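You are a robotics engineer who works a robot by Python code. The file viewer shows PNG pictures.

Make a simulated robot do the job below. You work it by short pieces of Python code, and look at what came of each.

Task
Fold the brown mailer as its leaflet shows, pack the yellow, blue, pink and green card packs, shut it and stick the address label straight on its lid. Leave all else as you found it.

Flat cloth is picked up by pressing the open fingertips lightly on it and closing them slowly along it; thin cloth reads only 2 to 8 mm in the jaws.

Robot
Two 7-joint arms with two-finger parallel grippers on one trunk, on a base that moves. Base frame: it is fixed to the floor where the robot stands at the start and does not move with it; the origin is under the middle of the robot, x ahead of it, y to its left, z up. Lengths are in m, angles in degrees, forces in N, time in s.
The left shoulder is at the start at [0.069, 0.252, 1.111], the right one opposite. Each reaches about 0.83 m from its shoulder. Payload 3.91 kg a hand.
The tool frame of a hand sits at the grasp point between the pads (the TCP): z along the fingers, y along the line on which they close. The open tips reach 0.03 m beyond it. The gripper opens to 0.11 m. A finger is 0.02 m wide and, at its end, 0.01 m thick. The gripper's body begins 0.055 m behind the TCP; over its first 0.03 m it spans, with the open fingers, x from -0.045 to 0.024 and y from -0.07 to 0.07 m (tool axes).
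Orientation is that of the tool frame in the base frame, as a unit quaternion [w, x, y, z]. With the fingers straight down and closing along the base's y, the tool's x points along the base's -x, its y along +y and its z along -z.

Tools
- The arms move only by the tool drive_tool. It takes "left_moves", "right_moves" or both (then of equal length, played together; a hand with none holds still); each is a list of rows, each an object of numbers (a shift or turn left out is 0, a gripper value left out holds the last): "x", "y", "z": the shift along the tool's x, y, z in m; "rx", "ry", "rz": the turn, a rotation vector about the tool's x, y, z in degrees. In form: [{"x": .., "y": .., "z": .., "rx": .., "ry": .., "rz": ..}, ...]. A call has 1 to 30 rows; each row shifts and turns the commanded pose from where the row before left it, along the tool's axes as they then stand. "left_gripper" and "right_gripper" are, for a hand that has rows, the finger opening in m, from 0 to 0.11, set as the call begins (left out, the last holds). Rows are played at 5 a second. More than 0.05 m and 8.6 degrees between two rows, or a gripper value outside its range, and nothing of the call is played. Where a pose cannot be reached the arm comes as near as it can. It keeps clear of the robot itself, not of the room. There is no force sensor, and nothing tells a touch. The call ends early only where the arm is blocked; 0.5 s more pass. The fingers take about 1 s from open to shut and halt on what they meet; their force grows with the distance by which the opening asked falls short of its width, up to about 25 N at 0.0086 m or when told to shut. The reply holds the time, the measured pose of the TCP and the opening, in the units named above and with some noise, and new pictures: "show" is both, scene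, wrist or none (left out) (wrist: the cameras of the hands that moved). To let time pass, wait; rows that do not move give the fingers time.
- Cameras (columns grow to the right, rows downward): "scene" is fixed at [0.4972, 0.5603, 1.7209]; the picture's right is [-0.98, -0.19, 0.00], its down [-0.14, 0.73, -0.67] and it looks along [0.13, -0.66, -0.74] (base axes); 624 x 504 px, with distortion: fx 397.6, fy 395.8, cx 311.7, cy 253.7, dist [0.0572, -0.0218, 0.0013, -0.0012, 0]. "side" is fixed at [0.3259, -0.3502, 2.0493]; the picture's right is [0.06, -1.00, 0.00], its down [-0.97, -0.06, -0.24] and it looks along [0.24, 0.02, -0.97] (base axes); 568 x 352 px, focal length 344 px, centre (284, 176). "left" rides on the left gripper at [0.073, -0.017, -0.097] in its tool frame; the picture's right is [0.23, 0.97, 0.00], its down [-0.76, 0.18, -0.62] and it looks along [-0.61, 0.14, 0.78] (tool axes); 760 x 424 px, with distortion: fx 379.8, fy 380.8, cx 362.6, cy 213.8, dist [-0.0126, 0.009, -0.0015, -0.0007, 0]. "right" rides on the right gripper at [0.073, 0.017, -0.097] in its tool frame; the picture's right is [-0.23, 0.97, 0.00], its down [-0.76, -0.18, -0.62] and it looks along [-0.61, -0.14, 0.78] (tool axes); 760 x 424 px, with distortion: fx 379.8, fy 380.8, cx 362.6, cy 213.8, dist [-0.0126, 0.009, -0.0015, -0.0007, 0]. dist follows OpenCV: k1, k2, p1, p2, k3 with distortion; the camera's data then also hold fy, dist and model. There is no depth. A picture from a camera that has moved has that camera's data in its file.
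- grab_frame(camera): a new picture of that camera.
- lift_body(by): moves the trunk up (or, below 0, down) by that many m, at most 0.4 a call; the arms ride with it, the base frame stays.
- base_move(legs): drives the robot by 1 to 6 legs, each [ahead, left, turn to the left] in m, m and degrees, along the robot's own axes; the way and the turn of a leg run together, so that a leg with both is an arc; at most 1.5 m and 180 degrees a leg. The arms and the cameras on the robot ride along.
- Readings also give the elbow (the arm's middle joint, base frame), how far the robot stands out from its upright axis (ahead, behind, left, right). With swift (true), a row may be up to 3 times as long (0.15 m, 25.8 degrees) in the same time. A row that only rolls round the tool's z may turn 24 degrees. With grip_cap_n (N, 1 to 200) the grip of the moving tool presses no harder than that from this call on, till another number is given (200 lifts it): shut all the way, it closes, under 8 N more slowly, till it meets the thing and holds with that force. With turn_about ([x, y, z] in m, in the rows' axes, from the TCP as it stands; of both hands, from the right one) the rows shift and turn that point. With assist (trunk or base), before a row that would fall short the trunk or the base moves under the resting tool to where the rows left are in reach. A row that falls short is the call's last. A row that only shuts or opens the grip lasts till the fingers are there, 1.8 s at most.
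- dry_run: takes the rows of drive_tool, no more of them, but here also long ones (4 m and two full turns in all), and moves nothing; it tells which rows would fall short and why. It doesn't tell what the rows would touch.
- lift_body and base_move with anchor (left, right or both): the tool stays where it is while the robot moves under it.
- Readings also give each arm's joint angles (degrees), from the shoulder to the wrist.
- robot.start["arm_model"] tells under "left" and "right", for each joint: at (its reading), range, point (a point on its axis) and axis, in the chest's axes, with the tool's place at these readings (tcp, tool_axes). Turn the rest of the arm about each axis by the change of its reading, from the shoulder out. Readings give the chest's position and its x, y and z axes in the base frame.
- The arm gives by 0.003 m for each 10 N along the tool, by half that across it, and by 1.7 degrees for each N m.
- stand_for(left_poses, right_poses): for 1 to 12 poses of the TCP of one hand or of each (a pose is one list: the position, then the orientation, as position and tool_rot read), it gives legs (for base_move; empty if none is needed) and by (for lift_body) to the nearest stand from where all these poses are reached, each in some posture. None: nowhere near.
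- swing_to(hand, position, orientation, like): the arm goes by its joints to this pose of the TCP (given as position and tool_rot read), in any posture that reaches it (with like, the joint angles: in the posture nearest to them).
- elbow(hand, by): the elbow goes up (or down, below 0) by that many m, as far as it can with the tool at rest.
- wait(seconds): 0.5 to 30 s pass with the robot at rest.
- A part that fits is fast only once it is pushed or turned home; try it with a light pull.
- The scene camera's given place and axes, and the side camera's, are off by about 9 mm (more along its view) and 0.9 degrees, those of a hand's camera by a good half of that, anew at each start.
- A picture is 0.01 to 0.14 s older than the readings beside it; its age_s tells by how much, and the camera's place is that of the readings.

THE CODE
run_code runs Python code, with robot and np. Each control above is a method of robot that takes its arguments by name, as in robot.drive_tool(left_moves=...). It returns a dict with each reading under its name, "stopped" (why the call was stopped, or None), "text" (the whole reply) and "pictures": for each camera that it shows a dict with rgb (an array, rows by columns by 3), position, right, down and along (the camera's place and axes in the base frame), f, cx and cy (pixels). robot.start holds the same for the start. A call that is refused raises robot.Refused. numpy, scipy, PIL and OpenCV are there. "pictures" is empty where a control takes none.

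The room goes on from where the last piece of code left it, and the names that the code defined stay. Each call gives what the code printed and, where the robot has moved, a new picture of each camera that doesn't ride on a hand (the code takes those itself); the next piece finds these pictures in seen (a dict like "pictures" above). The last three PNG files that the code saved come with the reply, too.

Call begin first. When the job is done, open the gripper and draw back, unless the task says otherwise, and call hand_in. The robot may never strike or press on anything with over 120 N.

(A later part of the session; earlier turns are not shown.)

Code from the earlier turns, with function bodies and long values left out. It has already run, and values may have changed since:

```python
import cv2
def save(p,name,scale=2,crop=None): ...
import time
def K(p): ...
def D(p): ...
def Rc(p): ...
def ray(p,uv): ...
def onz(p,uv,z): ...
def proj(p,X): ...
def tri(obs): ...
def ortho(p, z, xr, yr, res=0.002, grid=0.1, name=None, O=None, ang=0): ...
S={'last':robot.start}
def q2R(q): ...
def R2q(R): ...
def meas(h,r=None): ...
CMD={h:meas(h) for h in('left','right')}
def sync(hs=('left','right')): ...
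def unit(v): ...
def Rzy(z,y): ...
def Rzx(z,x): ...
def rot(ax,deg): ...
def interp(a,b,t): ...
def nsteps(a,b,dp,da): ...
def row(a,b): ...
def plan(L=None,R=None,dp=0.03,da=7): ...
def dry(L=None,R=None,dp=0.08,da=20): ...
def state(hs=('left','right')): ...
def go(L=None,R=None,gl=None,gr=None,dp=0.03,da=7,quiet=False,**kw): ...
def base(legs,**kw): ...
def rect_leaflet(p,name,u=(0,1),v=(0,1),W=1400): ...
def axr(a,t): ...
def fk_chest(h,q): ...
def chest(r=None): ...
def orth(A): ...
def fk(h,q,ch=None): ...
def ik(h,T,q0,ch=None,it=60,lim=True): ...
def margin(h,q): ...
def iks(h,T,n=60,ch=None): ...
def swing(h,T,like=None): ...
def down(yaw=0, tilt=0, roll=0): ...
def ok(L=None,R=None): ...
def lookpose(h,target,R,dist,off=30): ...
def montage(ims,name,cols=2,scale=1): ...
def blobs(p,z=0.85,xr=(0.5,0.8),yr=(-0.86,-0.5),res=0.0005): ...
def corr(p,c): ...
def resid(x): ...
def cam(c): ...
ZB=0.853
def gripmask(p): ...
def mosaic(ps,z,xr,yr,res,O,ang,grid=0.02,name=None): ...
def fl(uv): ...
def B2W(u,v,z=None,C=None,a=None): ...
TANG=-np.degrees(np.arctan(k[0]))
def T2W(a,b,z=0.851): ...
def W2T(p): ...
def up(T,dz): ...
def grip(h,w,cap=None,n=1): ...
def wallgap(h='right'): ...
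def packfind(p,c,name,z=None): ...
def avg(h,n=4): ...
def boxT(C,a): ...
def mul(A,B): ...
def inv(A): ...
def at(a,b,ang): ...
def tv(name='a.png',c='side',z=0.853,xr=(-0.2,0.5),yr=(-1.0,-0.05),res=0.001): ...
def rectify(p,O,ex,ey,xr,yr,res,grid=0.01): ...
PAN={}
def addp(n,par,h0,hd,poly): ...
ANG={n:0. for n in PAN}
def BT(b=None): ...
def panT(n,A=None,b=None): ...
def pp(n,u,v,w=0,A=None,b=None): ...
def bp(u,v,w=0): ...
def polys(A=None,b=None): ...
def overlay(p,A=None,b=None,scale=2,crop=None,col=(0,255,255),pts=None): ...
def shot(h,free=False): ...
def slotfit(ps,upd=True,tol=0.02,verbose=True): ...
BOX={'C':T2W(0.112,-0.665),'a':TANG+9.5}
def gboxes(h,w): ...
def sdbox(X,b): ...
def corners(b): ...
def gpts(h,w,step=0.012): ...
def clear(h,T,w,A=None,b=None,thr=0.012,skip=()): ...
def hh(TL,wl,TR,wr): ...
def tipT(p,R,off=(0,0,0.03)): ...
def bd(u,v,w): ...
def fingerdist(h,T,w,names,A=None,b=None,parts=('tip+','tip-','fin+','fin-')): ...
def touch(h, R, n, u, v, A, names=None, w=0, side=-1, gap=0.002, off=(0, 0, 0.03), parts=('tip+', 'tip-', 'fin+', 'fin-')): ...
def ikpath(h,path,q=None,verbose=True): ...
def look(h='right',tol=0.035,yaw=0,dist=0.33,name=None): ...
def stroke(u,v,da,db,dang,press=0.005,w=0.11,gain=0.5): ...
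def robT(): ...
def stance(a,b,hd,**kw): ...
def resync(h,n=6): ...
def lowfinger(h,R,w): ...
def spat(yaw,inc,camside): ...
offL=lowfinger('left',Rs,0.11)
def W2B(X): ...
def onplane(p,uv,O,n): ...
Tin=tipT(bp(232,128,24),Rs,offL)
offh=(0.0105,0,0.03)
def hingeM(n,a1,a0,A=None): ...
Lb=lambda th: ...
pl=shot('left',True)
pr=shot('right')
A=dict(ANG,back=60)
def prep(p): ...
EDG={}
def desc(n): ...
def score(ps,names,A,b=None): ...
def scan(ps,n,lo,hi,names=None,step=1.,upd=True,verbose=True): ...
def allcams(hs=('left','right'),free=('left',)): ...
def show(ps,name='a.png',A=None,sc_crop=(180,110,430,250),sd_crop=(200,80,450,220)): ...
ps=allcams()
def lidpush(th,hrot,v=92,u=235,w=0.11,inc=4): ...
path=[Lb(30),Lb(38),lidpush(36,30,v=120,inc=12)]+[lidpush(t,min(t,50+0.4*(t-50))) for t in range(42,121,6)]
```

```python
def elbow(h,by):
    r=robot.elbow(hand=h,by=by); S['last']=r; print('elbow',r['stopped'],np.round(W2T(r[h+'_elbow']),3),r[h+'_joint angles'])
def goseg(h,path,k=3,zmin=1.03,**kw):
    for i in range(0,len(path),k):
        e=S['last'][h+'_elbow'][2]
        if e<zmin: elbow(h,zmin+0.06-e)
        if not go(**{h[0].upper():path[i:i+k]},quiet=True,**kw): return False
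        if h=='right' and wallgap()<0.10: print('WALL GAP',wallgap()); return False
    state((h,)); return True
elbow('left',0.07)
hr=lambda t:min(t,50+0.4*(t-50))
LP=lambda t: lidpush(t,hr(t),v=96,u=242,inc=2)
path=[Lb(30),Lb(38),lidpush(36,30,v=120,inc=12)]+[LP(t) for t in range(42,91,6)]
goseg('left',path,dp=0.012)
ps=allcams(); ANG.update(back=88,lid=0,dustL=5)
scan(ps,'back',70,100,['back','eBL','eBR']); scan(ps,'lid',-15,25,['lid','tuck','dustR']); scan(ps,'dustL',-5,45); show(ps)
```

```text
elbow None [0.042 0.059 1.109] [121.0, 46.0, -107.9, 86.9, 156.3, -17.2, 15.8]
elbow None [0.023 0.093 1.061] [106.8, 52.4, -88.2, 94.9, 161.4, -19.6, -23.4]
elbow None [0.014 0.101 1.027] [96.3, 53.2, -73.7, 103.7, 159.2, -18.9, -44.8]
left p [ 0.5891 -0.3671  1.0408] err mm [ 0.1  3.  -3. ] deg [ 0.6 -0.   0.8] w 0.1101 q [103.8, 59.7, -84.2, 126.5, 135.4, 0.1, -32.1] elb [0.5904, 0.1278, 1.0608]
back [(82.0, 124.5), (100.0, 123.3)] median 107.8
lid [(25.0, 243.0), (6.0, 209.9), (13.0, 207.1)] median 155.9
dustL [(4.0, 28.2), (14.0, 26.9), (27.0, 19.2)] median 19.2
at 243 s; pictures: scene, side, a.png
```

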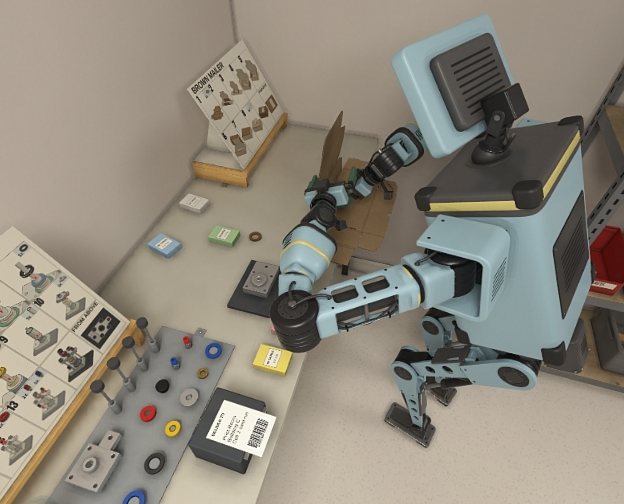

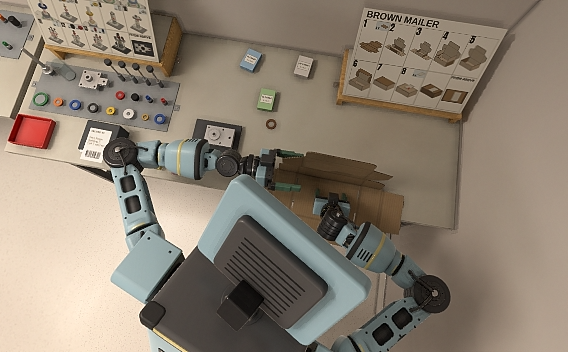

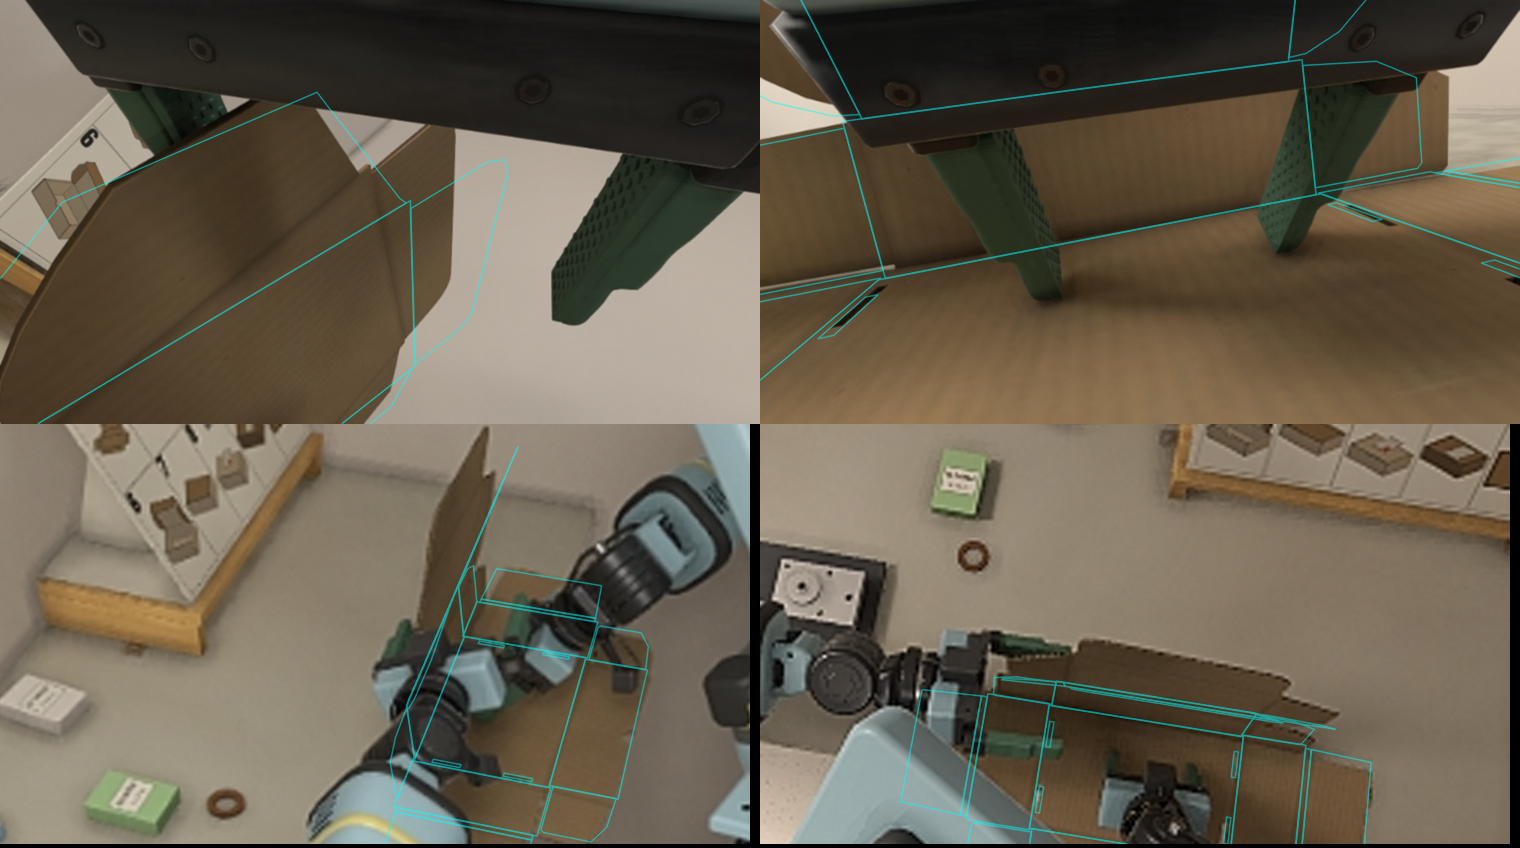

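```python
from scipy.optimize import minimize
def fitall(ps,angs,pose=True,names=None,spread=6,n=250,verbose=True,seed=0,pspread=4):
    names=names or list(PAN); rg=np.random.default_rng(seed)
    def unpack(x):
        A=dict(ANG); A.update({a:ANG[a]+x[i] for i,a in enumerate(angs)}); b=dict(BOX)
        if pose: d=x[len(angs):]; b['C']=BOX['C']+bd(d[0],d[1],0)/1000; b['a']=BOX['a']+d[2]*0.4
        return A,b
    f=lambda x:-score(ps,names,*unpack(x))
    sg=np.r_[np.full(len(angs),float(spread)),[pspread]*3 if pose else []]; mu=np.zeros(len(sg)); best=(f(mu),mu)
    for it in range(9):
        X=mu+sg*rg.standard_normal((n//3,len(sg))); X[0]=best[1]; F=np.array([f(x) for x in X]); o=np.argsort(F); E=X[o[:max(5,len(X)//7)]]
        if F[o[0]]<best[0]: best=(F[o[0]],X[o[0]])
        mu=E.mean(0); sg=0.7*E.std(0)+0.3*sg*0.8+0.05
    r=minimize(f,best[1],method='Nelder-Mead',options=dict(maxfev=200,initial_simplex=np.vstack([best[1],best[1]+np.eye(len(sg))*0.8])))
    A,b=unpack(r.x); ANG.update(A); BOX.update(b)
    if verbose: print('fit',round(-r.fun),{a:round(float(ANG[a]),1) for a in angs},'table',W2T(BOX['C'])[:2],round(BOX['a']-TANG,1))
t0=time.time(); ANG.update(back=76,lid=16,dustL=6)
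fitall(ps,['back','lid','dustL','tuck']); print(time.time()-t0); show(ps)
```

```text
fit 921 {'back': 80.4, 'lid': 15.7, 'dustL': 12.3, 'tuck': -7.9} table [ 0.0228 -0.4925] -1.6
28.940065622329712
at 243 s; pictures: a.png
```

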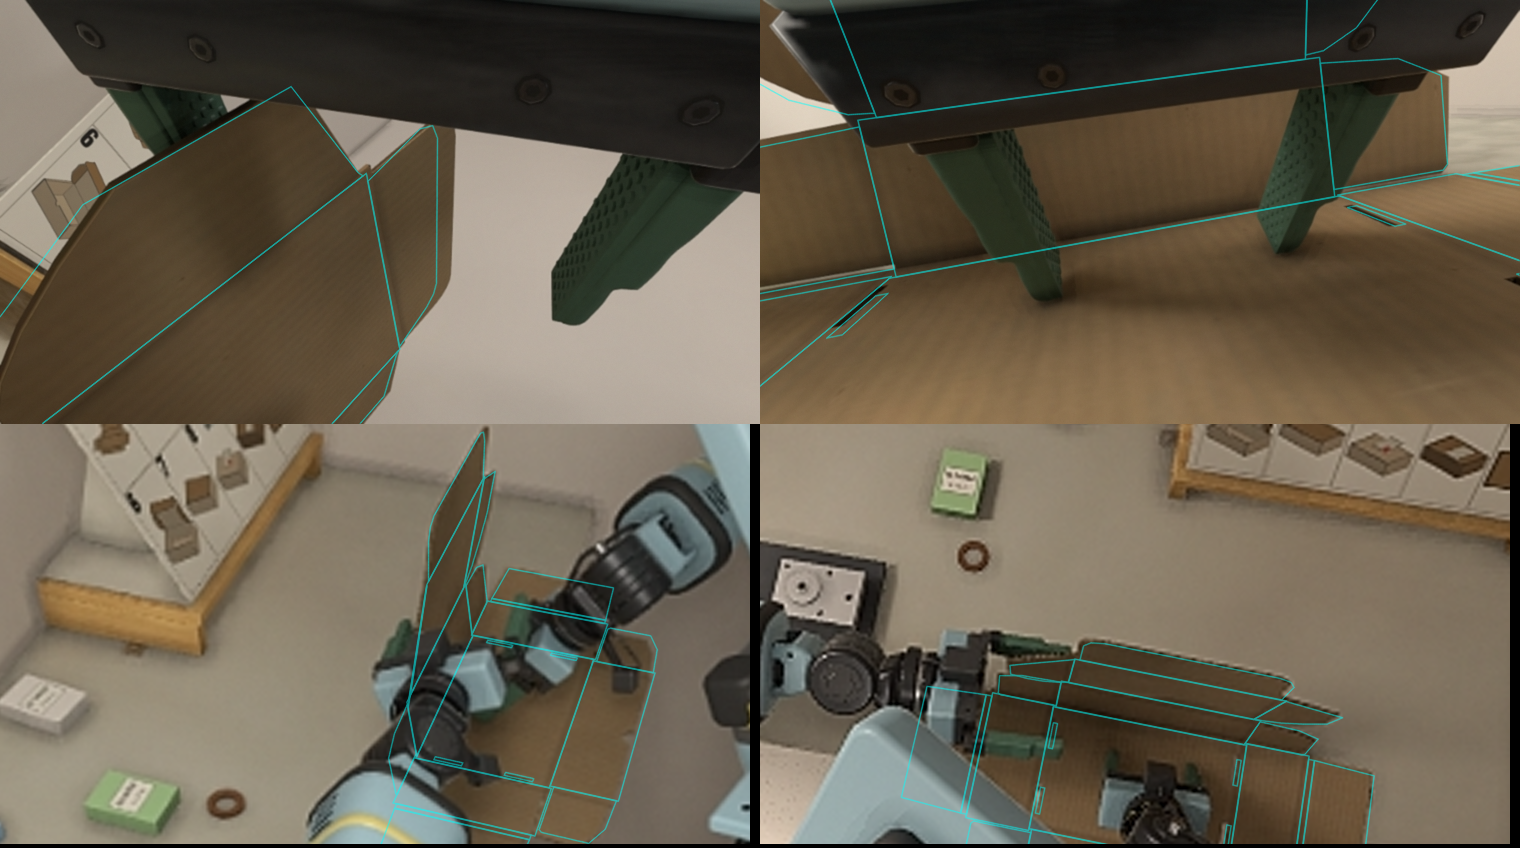

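```python
path=[LP(t) for t in range(84,35,-6)]
goseg('left',path,dp=0.012,zmin=1.0)
robot.wait(seconds=2)
ps=allcams(); ANG.update(back=45,lid=0,dustL=5,tuck=0)
scan(ps,'back',25,70,['back','eBL','eBR','lid','tuck','dustR']); fitall(ps,['back','lid','dustL'],n=120,spread=3,pspread=2); show(ps)
```

```text
left p [ 0.7168 -0.3905  1.0123] err mm [-1.1  2.2 -0.6] deg [-0.2 -0.2 -0.2] w 0.1094 q [86.9, 45.5, -58.6, 93.2, 142.1, -31.5, -18.5] elb [0.5989, 0.0683, 0.9872]
back [(48.0, 460.3), (51.0, 457.4), (43.0, 345.6)] median 250.9
fit 1086 {'back': 47.1, 'lid': 1.1, 'dustL': 7.4} table [ 0.0211 -0.4954] -3.9
at 249 s; pictures: scene, side, a.png
```

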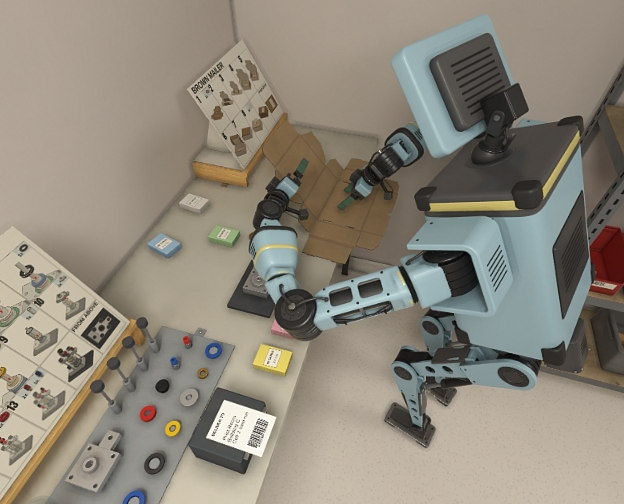

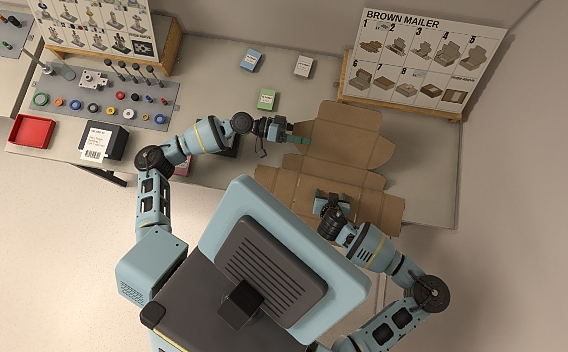

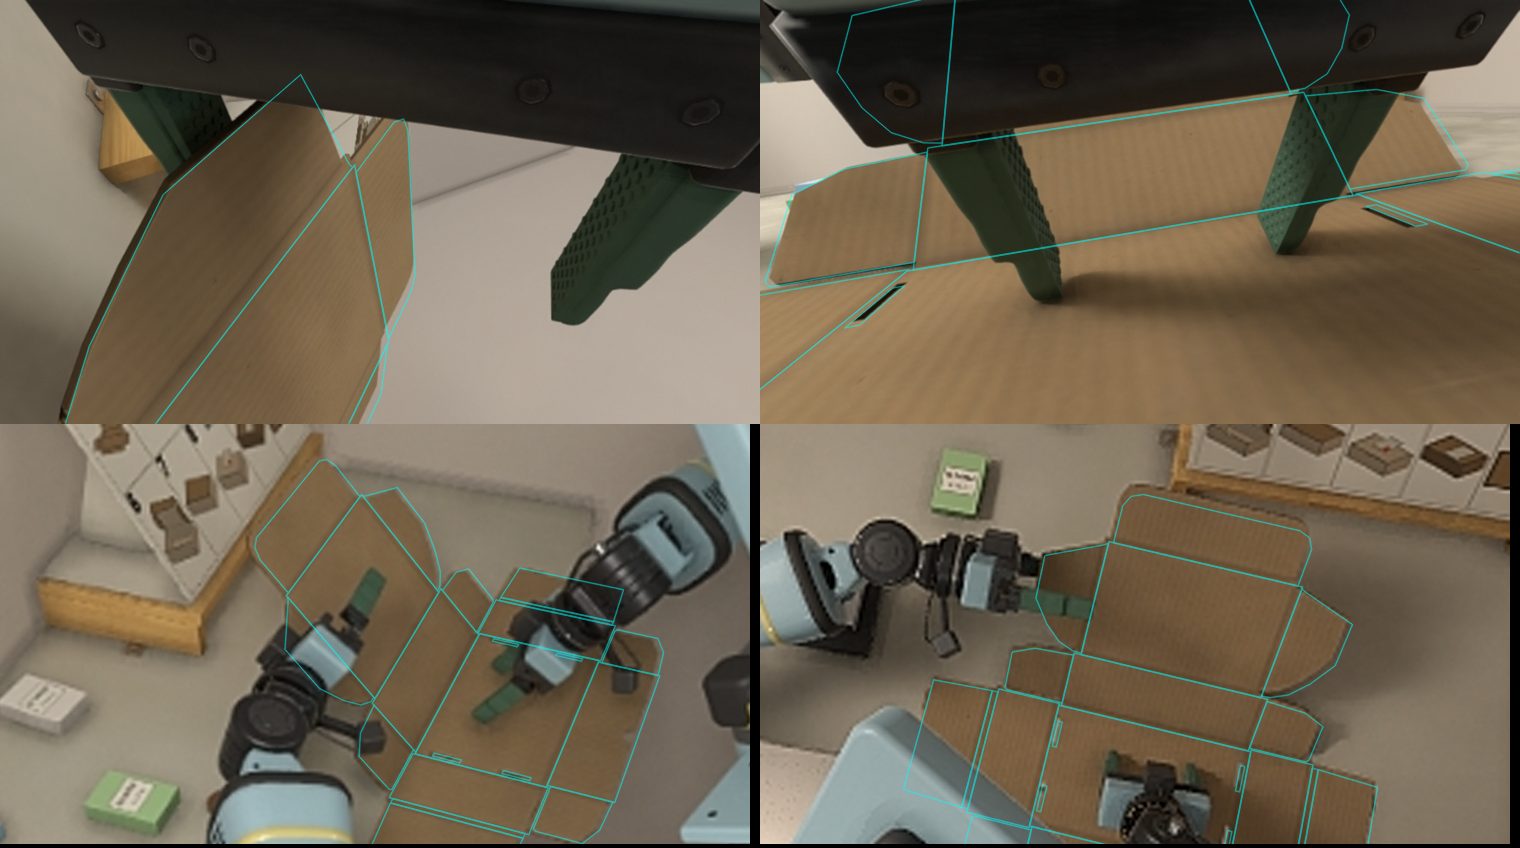

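```python
elbow('left',0.08)
T=CMD['left']; go(L=(T[0]+bd(0.008,0.07,-0.005),T[1]),dp=0.015)
go(R=up(CMD['right'],0.012),dp=0.004,quiet=True)
# fingertips just over the base, against the foot of the back wall
Rp=down(TANG,25); off=(0.0105,0,0.03)
T0=tipT(bp(45,0,4),Rp,off); T1=tipT(T2W(0.095+0.062,-0.487,ZB+0.004),Rp,off)
print(clear('right',T0,0.11))
go(R=T0,gr=0.11,dp=0.01); go(R=T1,dp=0.007)
T2=(T1[0]+rot([0,0,1],TANG)@[-0.03,0,0.03],Rp); go(R=T2,dp=0.012,quiet=True)
BOX['C']=T2W(0.095,-0.49); BOX['a']=TANG
T=lookpose('right',bp(0,0),down(TANG,8),0.25,off=27); print(clear('right',T,0.11))
go(R=T); pr=shot('right',True); slotfit([pr]); ps=[shot('left',True),pr,cam('scene'),cam('side')]
fitall(ps,['back','lid','dustL'],pose=False,n=60,spread=3); show(ps)
```

```text
elbow None [0.025 0.08  1.022] [96.7, 48.5, -73.1, 93.3, 161.0, -27.6, -32.3]
left p [ 0.7383 -0.3247  1.0071] err mm [-0.6  0.7 -0.8] deg [-0.1 -0.4 -0.2] w 0.1094 q [81.7, 52.7, -52.7, 93.1, 147.8, -39.0, -24.0] elb [0.5824, 0.112, 0.9896]
[('tip+', 'base', np.float64(4.1)), ('tip-', 'base', np.float64(4.1)), ('tip+', 'table', np.float64(6.0)), ('tip-', 'table', np.float64(6.0))]
right p [ 0.5787 -0.5007  0.8893] err mm [0.6 1.7 0.7] deg [0.1 0.5 0. ] w 0.1098 q [114.5, 25.6, -92.2, 106.2, 62.8, -75.4, 63.8] elb [0.2939, -0.718, 1.0828]
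right p [ 0.6686 -0.5     0.8922] err mm [-1.2  1.8  3.6] deg [0.1 0.1 0.4] w 0.1097 q [114.2, 14.2, -90.5, 82.3, 66.5, -71.1, 51.0] elb [0.3407, -0.6737, 1.0795]
[]
right p [ 0.5556 -0.4832  0.9733] err mm [0.1 0.  2.4] deg [0.  0.3 0.1] w 0.1098 q [122.9, 20.6, -85.4, 98.7, 87.8, -91.1, 57.6] elb [0.3138, -0.7023, 1.1302]
too few slots [] []
fit 570 {'back': 41.8, 'lid': 0.9, 'dustL': 5.0} table [ 0.095 -0.49 ] 0.0
at 260 s; pictures: scene, side, a.png
```

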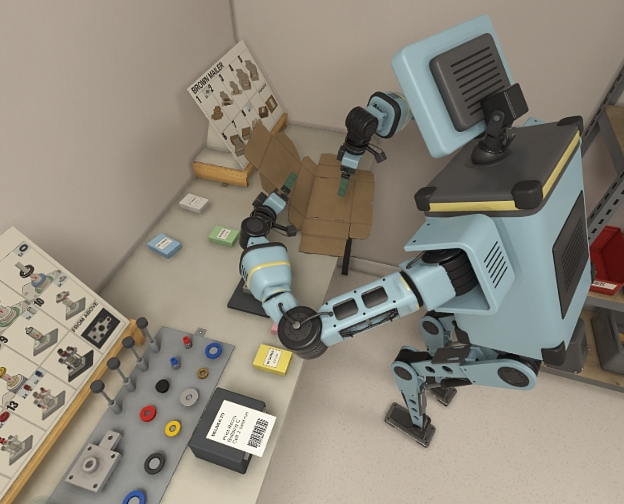

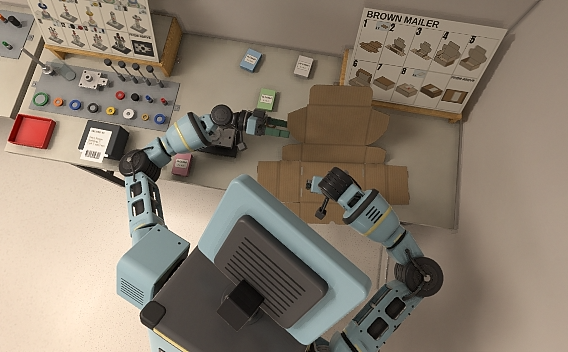

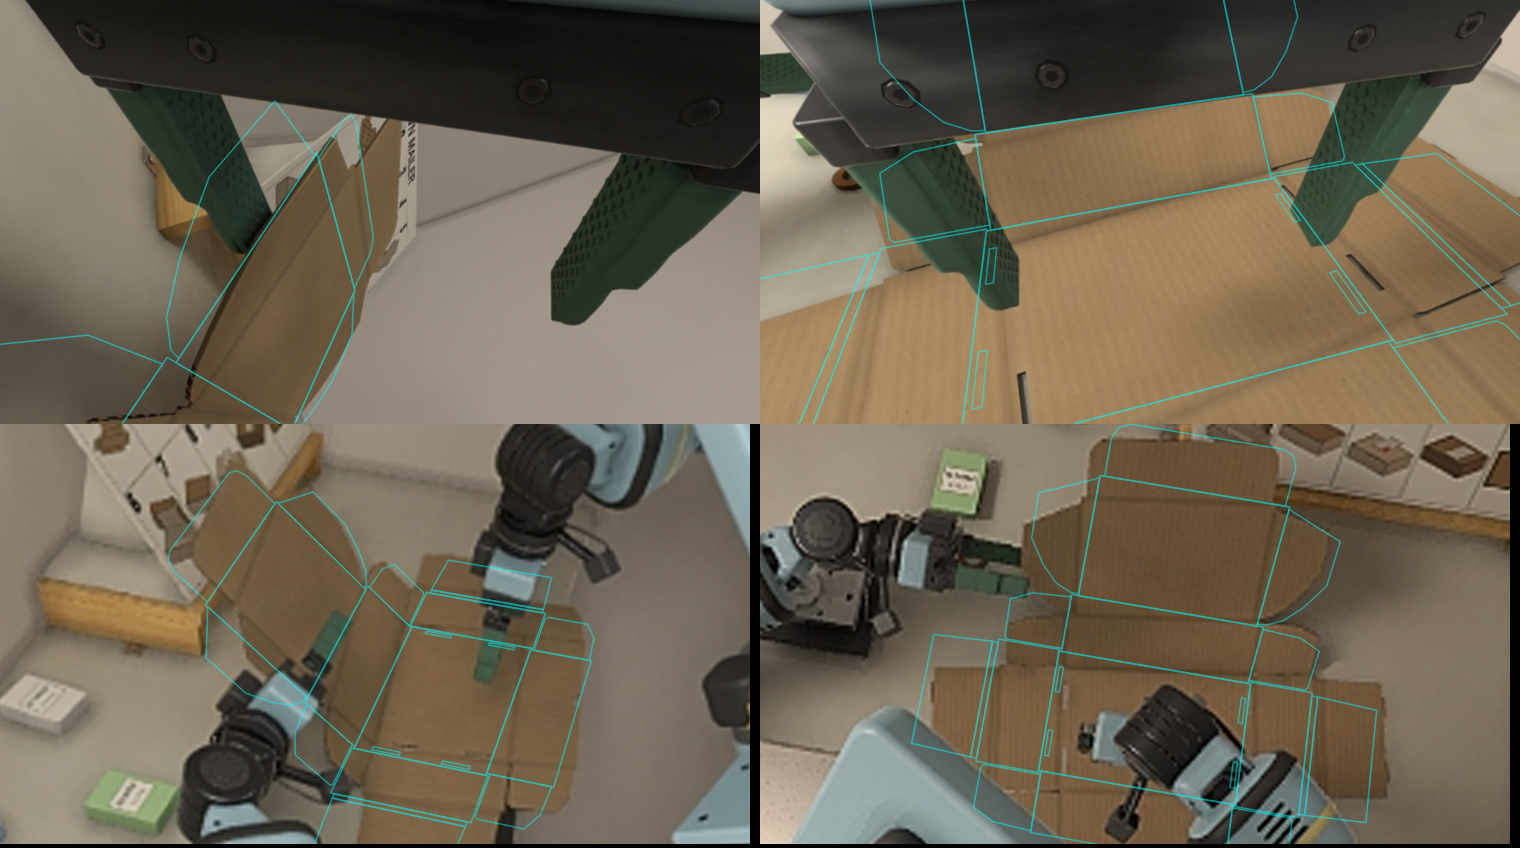

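```python
T=CMD['left']; go(L=[(T[0]+bd(0.005,0.04,0.0),T[1])],dp=0.015,quiet=True)
go(L=(T2W(0.17,-0.2,1.06),spat(-75,35,1)),dp=0.02)
BOX['C']=T2W(0.085,-0.505); BOX['a']=TANG+8; ANG.update(back=47,lid=0,dustL=5)
pr=shot('right',True); slotfit([pr],tol=0.03); ps=[shot('left',True),pr,cam('scene'),cam('side')]
fitall(ps,['back','lid','dustL'],pose=True,n=120,spread=3); show(ps)
```

```text
left p [ 0.7193 -0.2177  1.0605] err mm [-0.5  1.   0.5] deg [ 0.2 -0.2  0.4] w 0.1094 q [105.5, 73.4, -62.7, 113.2, 107.6, -51.8, 71.3] elb [0.5483, 0.1957, 1.0923]
too few slots [[-0.0393 -0.1098]] [[-0.0348 -0.1107]]
fit 1297 {'back': 41.0, 'lid': 6.0, 'dustL': 7.7} table [ 0.0892 -0.5079] 7.8
at 263 s; pictures: scene, side, a.png
```

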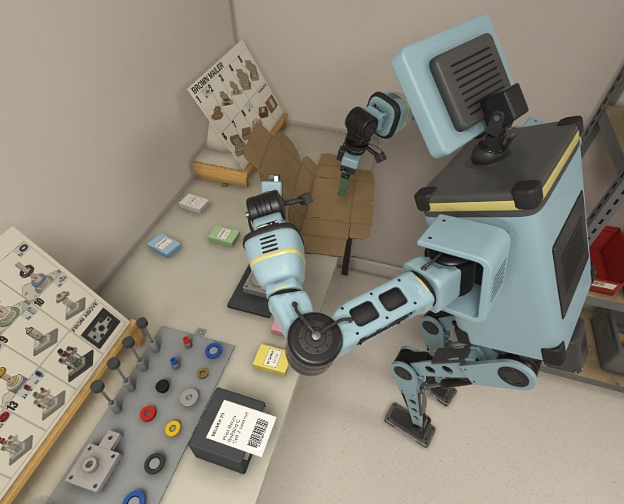

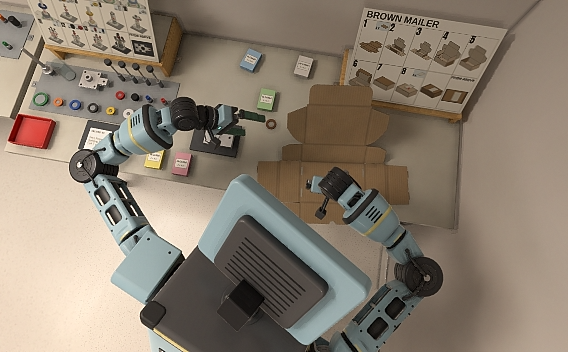

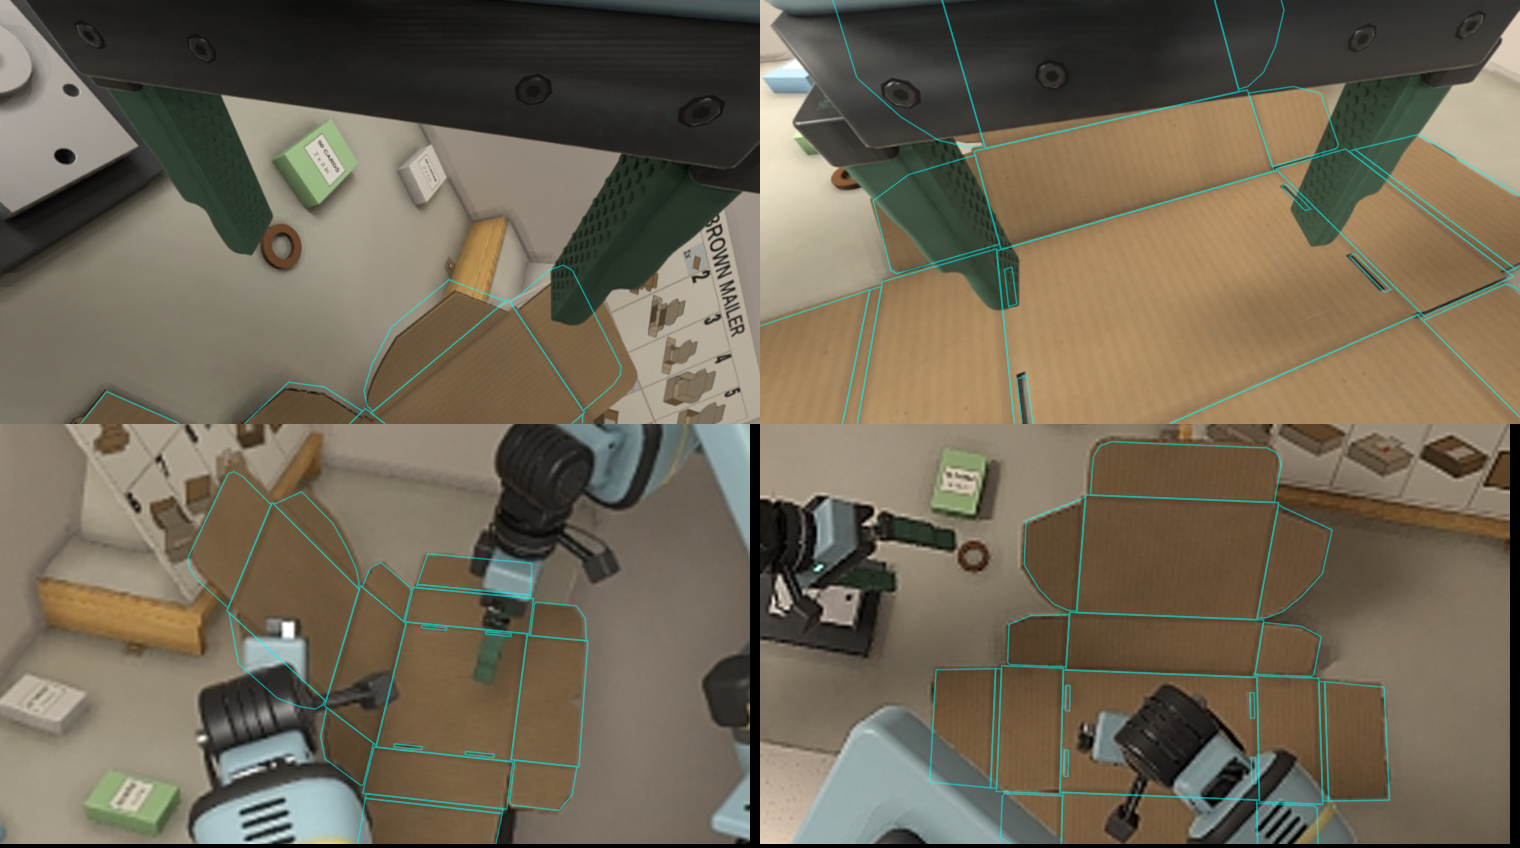

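```python
resync('left',8); resync('right',8)
def lidpush2(th,u=180,v=101,extra=0,inc=7):
    hrot=np.interp(th,[40,120,135],[22,48,58]); A=dict(ANG,back=th,lid=2)
    R=rot(bd(0,-1,0),hrot)@spat(-90,0,1); nl=panT('lid',A)[1][:,2]
    R=rot(np.cross(R[:,2],nl),inc)@R
    off=np.array([0,0.055*np.sign(offL[1]),0.03]); fs='+' if offL[1]>0 else '-'
    T=touch('left',R,'lid',u,v,A,['lid','dustL'],w=0.11,off=off,parts=('tip'+fs,'fin'+fs))
    return (T[0]-nl*extra,T[1])
Rh2=down(BOX['a'],34); Th2=tipT(bp(0,-20,0.3),Rh2,offh)
print(clear('right',Th2,0.08,dict(ANG,back=123,lid=6)))
T0=lidpush2(41,extra=0.012); Tpre=(T0[0]+bd(0,0.095,0.0),T0[1])
print('pre',clear('left',Tpre,0.11,thr=0.02),clear('left',T0,0.11))
path=[lidpush2(t) for t in range(42,127,6)]
for t,T in list(zip(range(42,127,6),path))[::3]+[(126,path[-1])]: print(t,clear('left',T,0.11,dict(ANG,back=t,lid=2)),hh(T,0.11,Th2,0.08))
ikpath('left',[Tpre,T0]+path[::4]+[path[-1]]); print(ok(L=[Tpre,T0]+path))
```

```text
resync left [-0.3  0.9  0.5] [ 0.09 -0.21  0.31]
resync right [ 0.5 -0.1  2. ] [0.02 0.3  0.13]
[('tip+', 'base', np.float64(0.3)), ('tip-', 'base', np.float64(0.3)), ('body', 'lid', np.float64(-0.2)), ('body2', 'lid', np.float64(-4.0)), ('wrist', 'lid', np.float64(-10.6)), ('body2', 'tuck', np.float64(10.8)), ('wrist', 'tuck', np.float64(-15.8)), ('tip+', 'table', np.float64(2.3)), ('tip-', 'table', np.float64(2.3))]
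pre [('body2', 'plate', np.float64(10.9)), ('body2', 'housing', np.float64(-2.7)), ('wrist', 'plate', np.float64(6.9)), ('wrist', 'housing', np.float64(-21.8)), ('cam', 'housing', np.float64(16.0)), ('stalk', 'housing', np.float64(-0.2))] [('wrist', 'plate', np.float64(6.9)), ('wrist', 'housing', np.float64(-12.0))]
42 [('tip+', 'lid', np.float64(2.0)), ('tip+', 'dustL', np.float64(2.4)), ('fin+', 'dustL', np.float64(7.9)), ('wrist', 'housing', np.float64(-9.2))] (np.float64(0.139), 'tip-', 'body')
60 [('tip+', 'lid', np.float64(2.1)), ('tip+', 'dustL', np.float64(2.1)), ('fin+', 'dustL', np.float64(7.6)), ('wrist', 'housing', np.float64(6.9))] (np.float64(0.122), 'tip-', 'body')
78 [('tip+', 'lid', np.float64(2.1)), ('tip+', 'dustL', np.float64(2.1)), ('fin+', 'dustL', np.float64(7.0))] (np.float64(0.101), 'tip-', 'body')
96 [('tip+', 'lid', np.float64(2.1)), ('tip+', 'dustL', np.float64(2.2)), ('fin+', 'dustL', np.float64(7.3))] (np.float64(0.081), 'tip-', 'body2')
114 [('tip+', 'lid', np.float64(2.1)), ('tip+', 'dustL', np.float64(2.1)), ('fin+', 'dustL', np.float64(6.9)), ('fin-', 'dustL', np.float64(11.9))] (np.float64(0.063), 'tip+', 'body')
126 [('tip+', 'lid', np.float64(2.1)), ('tip-', 'lid', np.float64(4.3)), ('tip-', 'tuck', np.float64(5.8)), ('tip+', 'dustL', np.float64(2.1)), ('fin+', 'dustL', np.float64(7.0)), ('tip-', 'dustL', np.float64(3.6)), ('fin-', 'dustL', np.float64(9.2))] (np.float64(0.056), 'tip+', 'body')
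True [ 64.  52. -38.  91. 153. -43. -23.] elbow [-0.05  0.13  0.94]
True [ 73.  40. -46.  85. 147. -37. -20.] elbow [-0.01  0.06  0.93]
True [ 73.  41. -47.  88. 146. -35. -19.] elbow [-0.01  0.06  0.93]
True [ 76.  46. -50.  98. 141. -29. -17.] elbow [-0.01  0.08  0.95]
True [ 79.  50. -57. 109. 134. -21. -14.] elbow [-0.01  0.1   0.97]
True [ 87.  54. -71. 119. 122.  -9.  -8.] elbow [-0.    0.11  1.  ]
True [ 98.  56. -87. 123. 116.   1.  -5.] elbow [0.01 0.11 1.03]
True
at 271 s; pictures: scene, side
```

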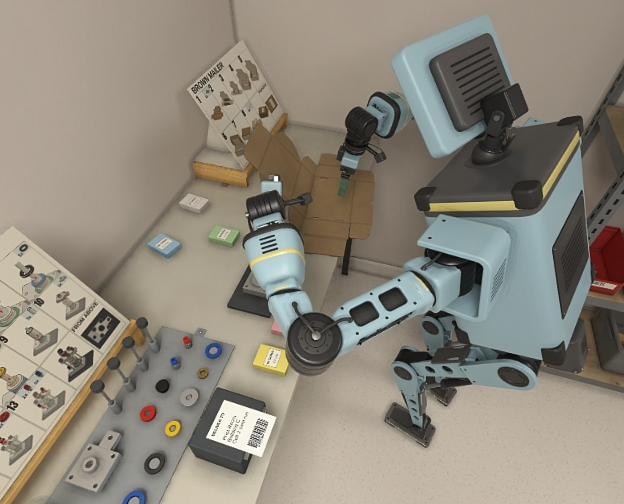

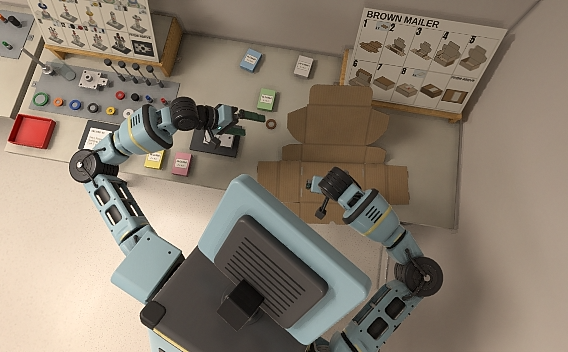

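```python
def lidpush2(th,v=101,extra=0,inc=7):
    hrot=np.interp(th,[40,90,120,135],[25,42,52,62]); A=dict(ANG,back=th,lid=2); u=np.interp(th,[60,96],[235,178])
    R=rot(bd(0,-1,0),hrot)@spat(-90,0,1); nl=panT('lid',A)[1][:,2]
    R=rot(nl,-10)@R
    if R[2,2]>0: R=rot(nl,20)@R
    R=rot(np.cross(R[:,2],nl),inc)@R
    off=np.array([0,0.055*np.sign(offL[1]),0.03]); fs='+' if offL[1]>0 else '-'
    T=touch('left',R,'lid',u,v,A,['lid','dustL'],w=0.11,off=off,parts=('tip'+fs,'fin'+fs))
    return (T[0]-nl*extra,T[1])
Rh2=down(BOX['a'],37); Th2=tipT(bp(-22,-25,0.3),Rh2,offh)
print(clear('right',Th2,0.08,dict(ANG,back=123,lid=6)))
T0=lidpush2(41,extra=0.012); Tpre=(T0[0]+bd(0,0.095,0.015),T0[1])
print('pre',clear('left',Tpre,0.11,thr=0.03),clear('left',T0,0.11))
ths=list(range(42,127,6)); path=[lidpush2(t) for t in ths]
for t,T in list(zip(ths,path))[::3]+[(126,path[-1])]: print(t,[(a,b,float(c)) for a,b,c in clear('left',T,0.11,dict(ANG,back=t,lid=2))],hh(T,0.11,Th2,0.08))
ikpath('left',[Tpre,T0]+path[::4]+[path[-1]]); print(ok(L=[Tpre,T0]+path))
```

```text
[('tip+', 'base', np.float64(1.4)), ('tip-', 'base', np.float64(1.4)), ('tip+', 'table', np.float64(2.3)), ('tip-', 'table', np.float64(2.3))]
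pre [] []
42 [('tip+', 'lid', 2.1), ('tip+', 'dustL', 2.1), ('fin+', 'dustL', 8.1)] (np.float64(0.207), 'tip-', 'body')
60 [('tip+', 'lid', 2.0), ('tip+', 'dustL', 2.0), ('fin+', 'dustL', 8.0)] (np.float64(0.182), 'tip-', 'body')
78 [('tip+', 'lid', 2.0), ('tip+', 'dustL', 2.0), ('fin+', 'dustL', 7.8), ('body', 'dustL', 11.5)] (np.float64(0.128), 'tip-', 'body')
96 [('tip+', 'lid', 2.1), ('tip+', 'dustL', 2.1), ('fin+', 'dustL', 7.4), ('body', 'dustL', 6.7)] (np.float64(0.08), 'tip-', 'body')
114 [('tip+', 'lid', 2.1), ('tip+', 'dustL', 2.1), ('fin+', 'dustL', 7.4), ('body', 'dustL', 6.9)] (np.float64(0.058), 'tip-', 'body2')
126 [('tip+', 'lid', 2.1), ('tip-', 'lid', 9.6), ('fin-', 'lid', 9.7), ('tip-', 'tuck', 11.0), ('tip+', 'dustL', 2.1), ('fin+', 'dustL', 7.2), ('tip-', 'dustL', 8.5), ('fin-', 'dustL', 7.4), ('body', 'dustL', 6.9)] (np.float64(0.049), 'tip-', 'body2')
True [ 82.  50. -45.  78. 147. -57. -13.] elbow [0.   0.1  0.99]
True [ 87.  37. -50.  70. 141. -53. -13.] elbow [0.03 0.03 0.98]
True [ 87.  39. -50.  74. 141. -51. -11.] elbow [0.03 0.03 0.98]
True [ 90.  46. -56.  95. 132. -37.  -2.] elbow [0.02 0.07 1.  ]
True [ 93.  52. -68. 111. 115. -21.   9.] elbow [0.01 0.1  1.02]
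True [ 96.  54. -76. 123.  62. -15.  54.] elbow [0.01 0.11 1.03]
True [ 86.  51. -69. 128.  43. -22.  62.] elbow [0.   0.1  0.99]
True
at 271 s; pictures: scene, side
```

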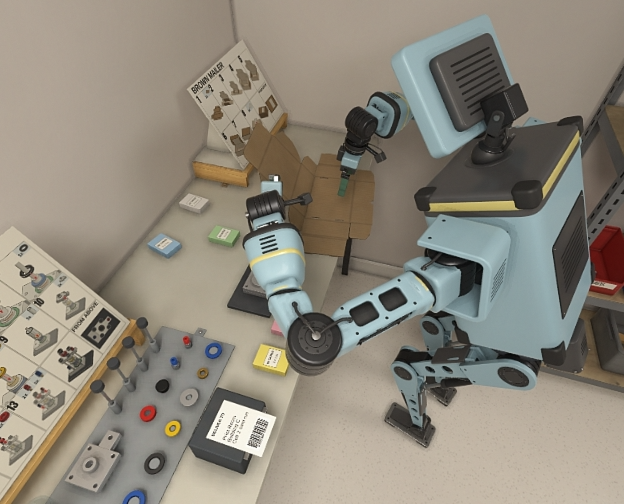

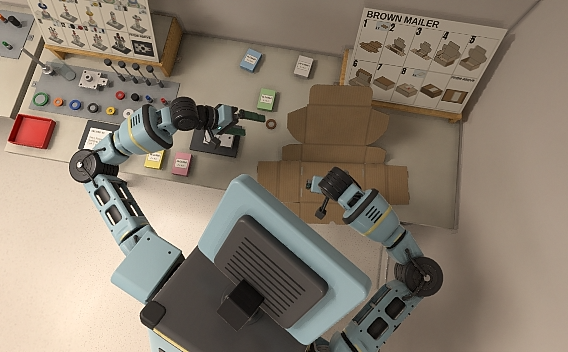

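```python
def press(h,T,d=0.004,g=None):
    k=h[0].upper(); kw={'g'+h[0]:g} if g is not None else {}
    go(**{k:up(T,0.025)},quiet=True,**kw); go(**{k:up(T,0.004)},dp=0.01,quiet=True); go(**{k:up(T,-d)},dp=0.003)
press('right',Th2,0.004,0.08)
go(L=Tpre,quiet=True,dp=0.02); elbow('left',0.05); go(L=T0,dp=0.015)
goseg('left',path[:11],k=4,dp=0.012,zmin=1.0)
ps=allcams(); ANG.update(back=99,lid=8,dustL=7,tuck=0)
fitall(ps,['back','lid'],n=100,spread=4,pspread=2); show(ps)
```

```text
right p [ 0.5728 -0.5391  0.883 ] err mm [0.9 1.3 3.4] deg [ 0.1 -0.4 -0.1] w 0.0801 q [109.5, 36.8, -91.8, 113.9, 48.7, -63.5, 57.9] elb [0.2384, -0.7574, 1.0572]
elbow None [0.007 0.107 1.022] [92.6, 54.0, -63.8, 77.4, 161.8, -54.6, -22.5]
left p [ 0.7889 -0.3784  0.9971] err mm [-0.5 -0.5 -2.3] deg [ 0.1  0.1 -0.5] w 0.1094 q [87.1, 36.1, -48.9, 69.0, 140.4, -54.1, -12.9] elb [0.6026, 0.0208, 0.974]
elbow None [0.037 0.039 1.014] [96.8, 40.8, -69.0, 68.7, 160.8, -49.4, -24.0]
left p [ 0.6248 -0.3881  1.0012] err mm [-0.7  0.7  0.1] deg [ 0.1 -0.1 -0.3] w 0.1096 q [107.8, 54.7, -88.8, 116.9, 109.6, -8.3, 15.2] elb [0.607, 0.102, 1.0663]
fit 1566 {'back': 100.2, 'lid': 6.8} table [ 0.0904 -0.5074] 9.5
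at 286 s; pictures: scene, side, a.png
```

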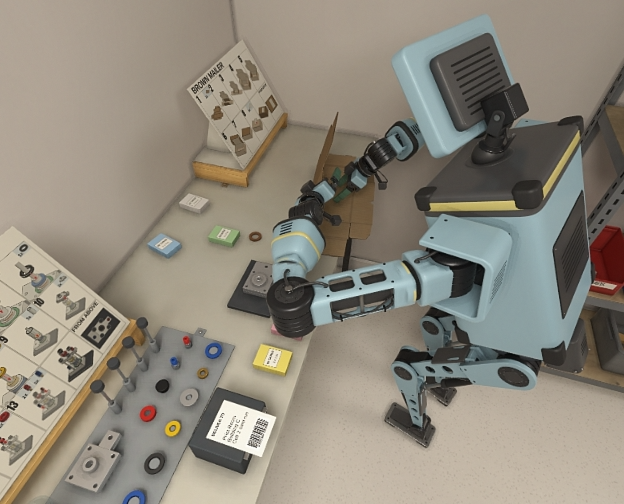

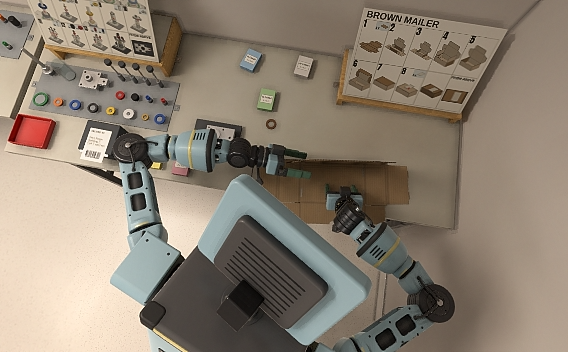

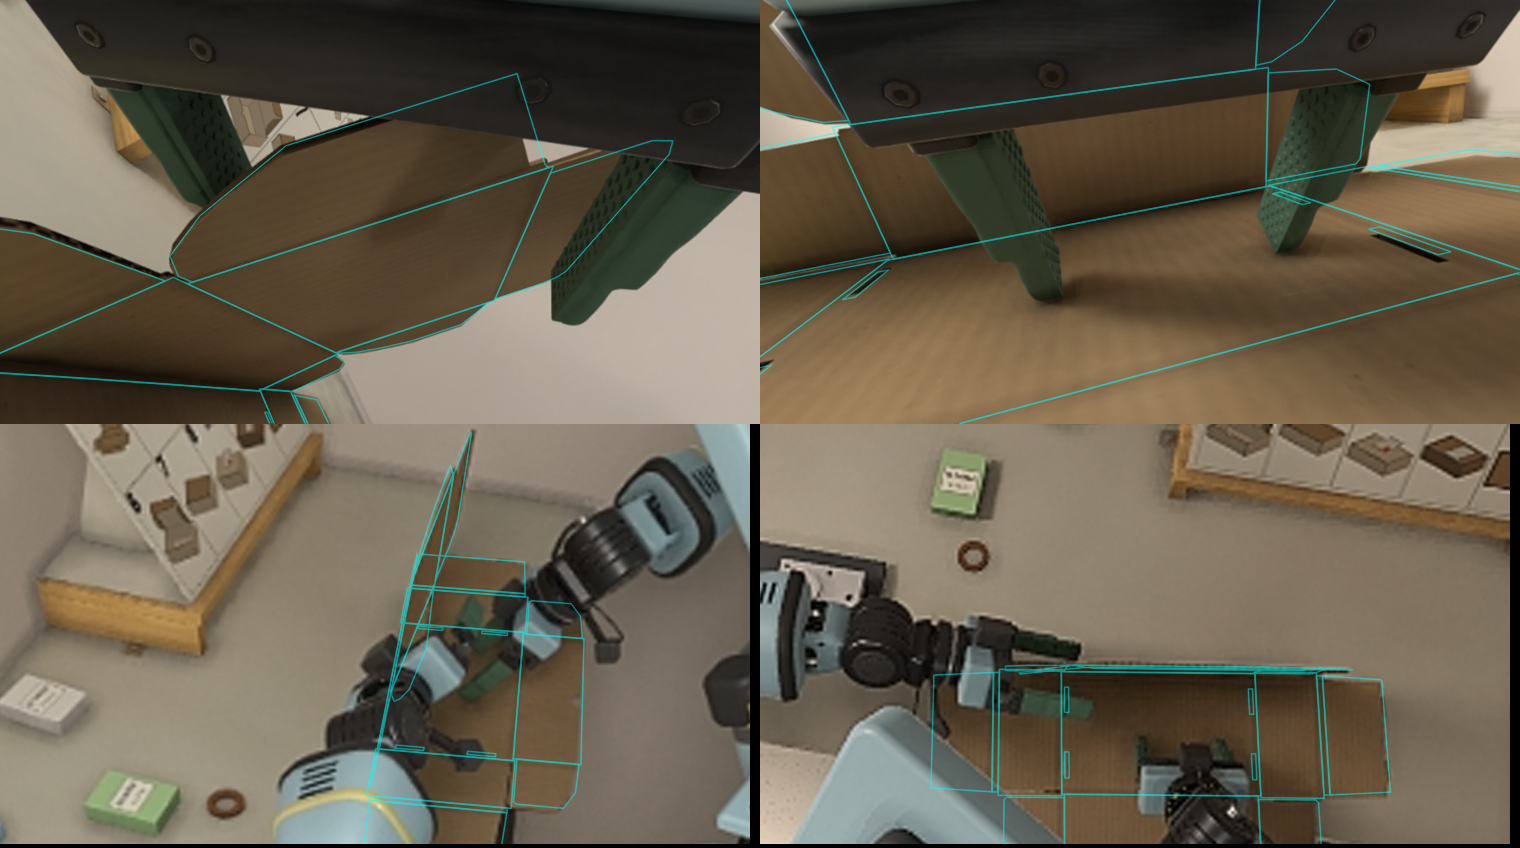

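```python
goseg('left',[lidpush2(t) for t in (108,114,120,126)],k=4,dp=0.012,zmin=1.0)
robot.wait(seconds=2)
ps=allcams(); ANG.update(back=124,lid=7); fitall(ps,['back','lid'],n=60,spread=2,pspread=1)
def lp_back(t):
    T=lidpush2(max(t,96)); return T if t>=96 else mul(hingeM('back',t,96),T)
goseg('left',[lp_back(t) for t in (120,114,108,102,96,90,84,78,74)],k=9,dp=0.012,zmin=1.0)
ANG.update(lid=1)
for dt in (0.5,5,25):
    robot.wait(seconds=dt); ps=allcams(); scan(ps,'back',74,105,['back','eBL','eBR'],step=0.5); scan(ps,'lid',-8,12,['lid','tuck','dustR','dustL'],step=0.5)
show(ps)
```

```text
left p [ 0.572  -0.3919  0.9796] err mm [-2.3  0.7 -0.9] deg [-0.2 -0.1 -0.3] w 0.1094 q [139.5, 42.8, -133.9, 128.3, 133.0, 28.4, -6.4] elb [0.6158, 0.0516, 1.1877]
fit 990 {'back': 117.5, 'lid': 4.1} table [ 0.0796 -0.5087] 13.3
left p [ 0.6739 -0.3768  1.0051] err mm [-0.7  1.3 -0.8] deg [-0.3 -0.  -0.5] w 0.1094 q [92.5, 53.6, -70.8, 107.6, 130.9, -17.9, 12.5] elb [0.5984, 0.1059, 1.024]
back [(103.0, 248.3), (82.5, 245.6), (97.0, 235.3)] median 219.9
lid [(4.0, 290.4), (1.5, 274.8)] median 200.8
back [(82.5, 247.6), (101.0, 236.5), (95.5, 233.1)] median 215.0
lid [(4.0, 376.7), (9.5, 276.8), (-8.0, 181.3)] median 258.3
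back [(82.5, 245.6), (101.0, 235.6), (95.5, 235.3)] median 215.6
lid [(3.5, 375.2), (9.5, 278.2), (-8.0, 182.2)] median 260.3
at 324 s; pictures: scene, side, a.png
```

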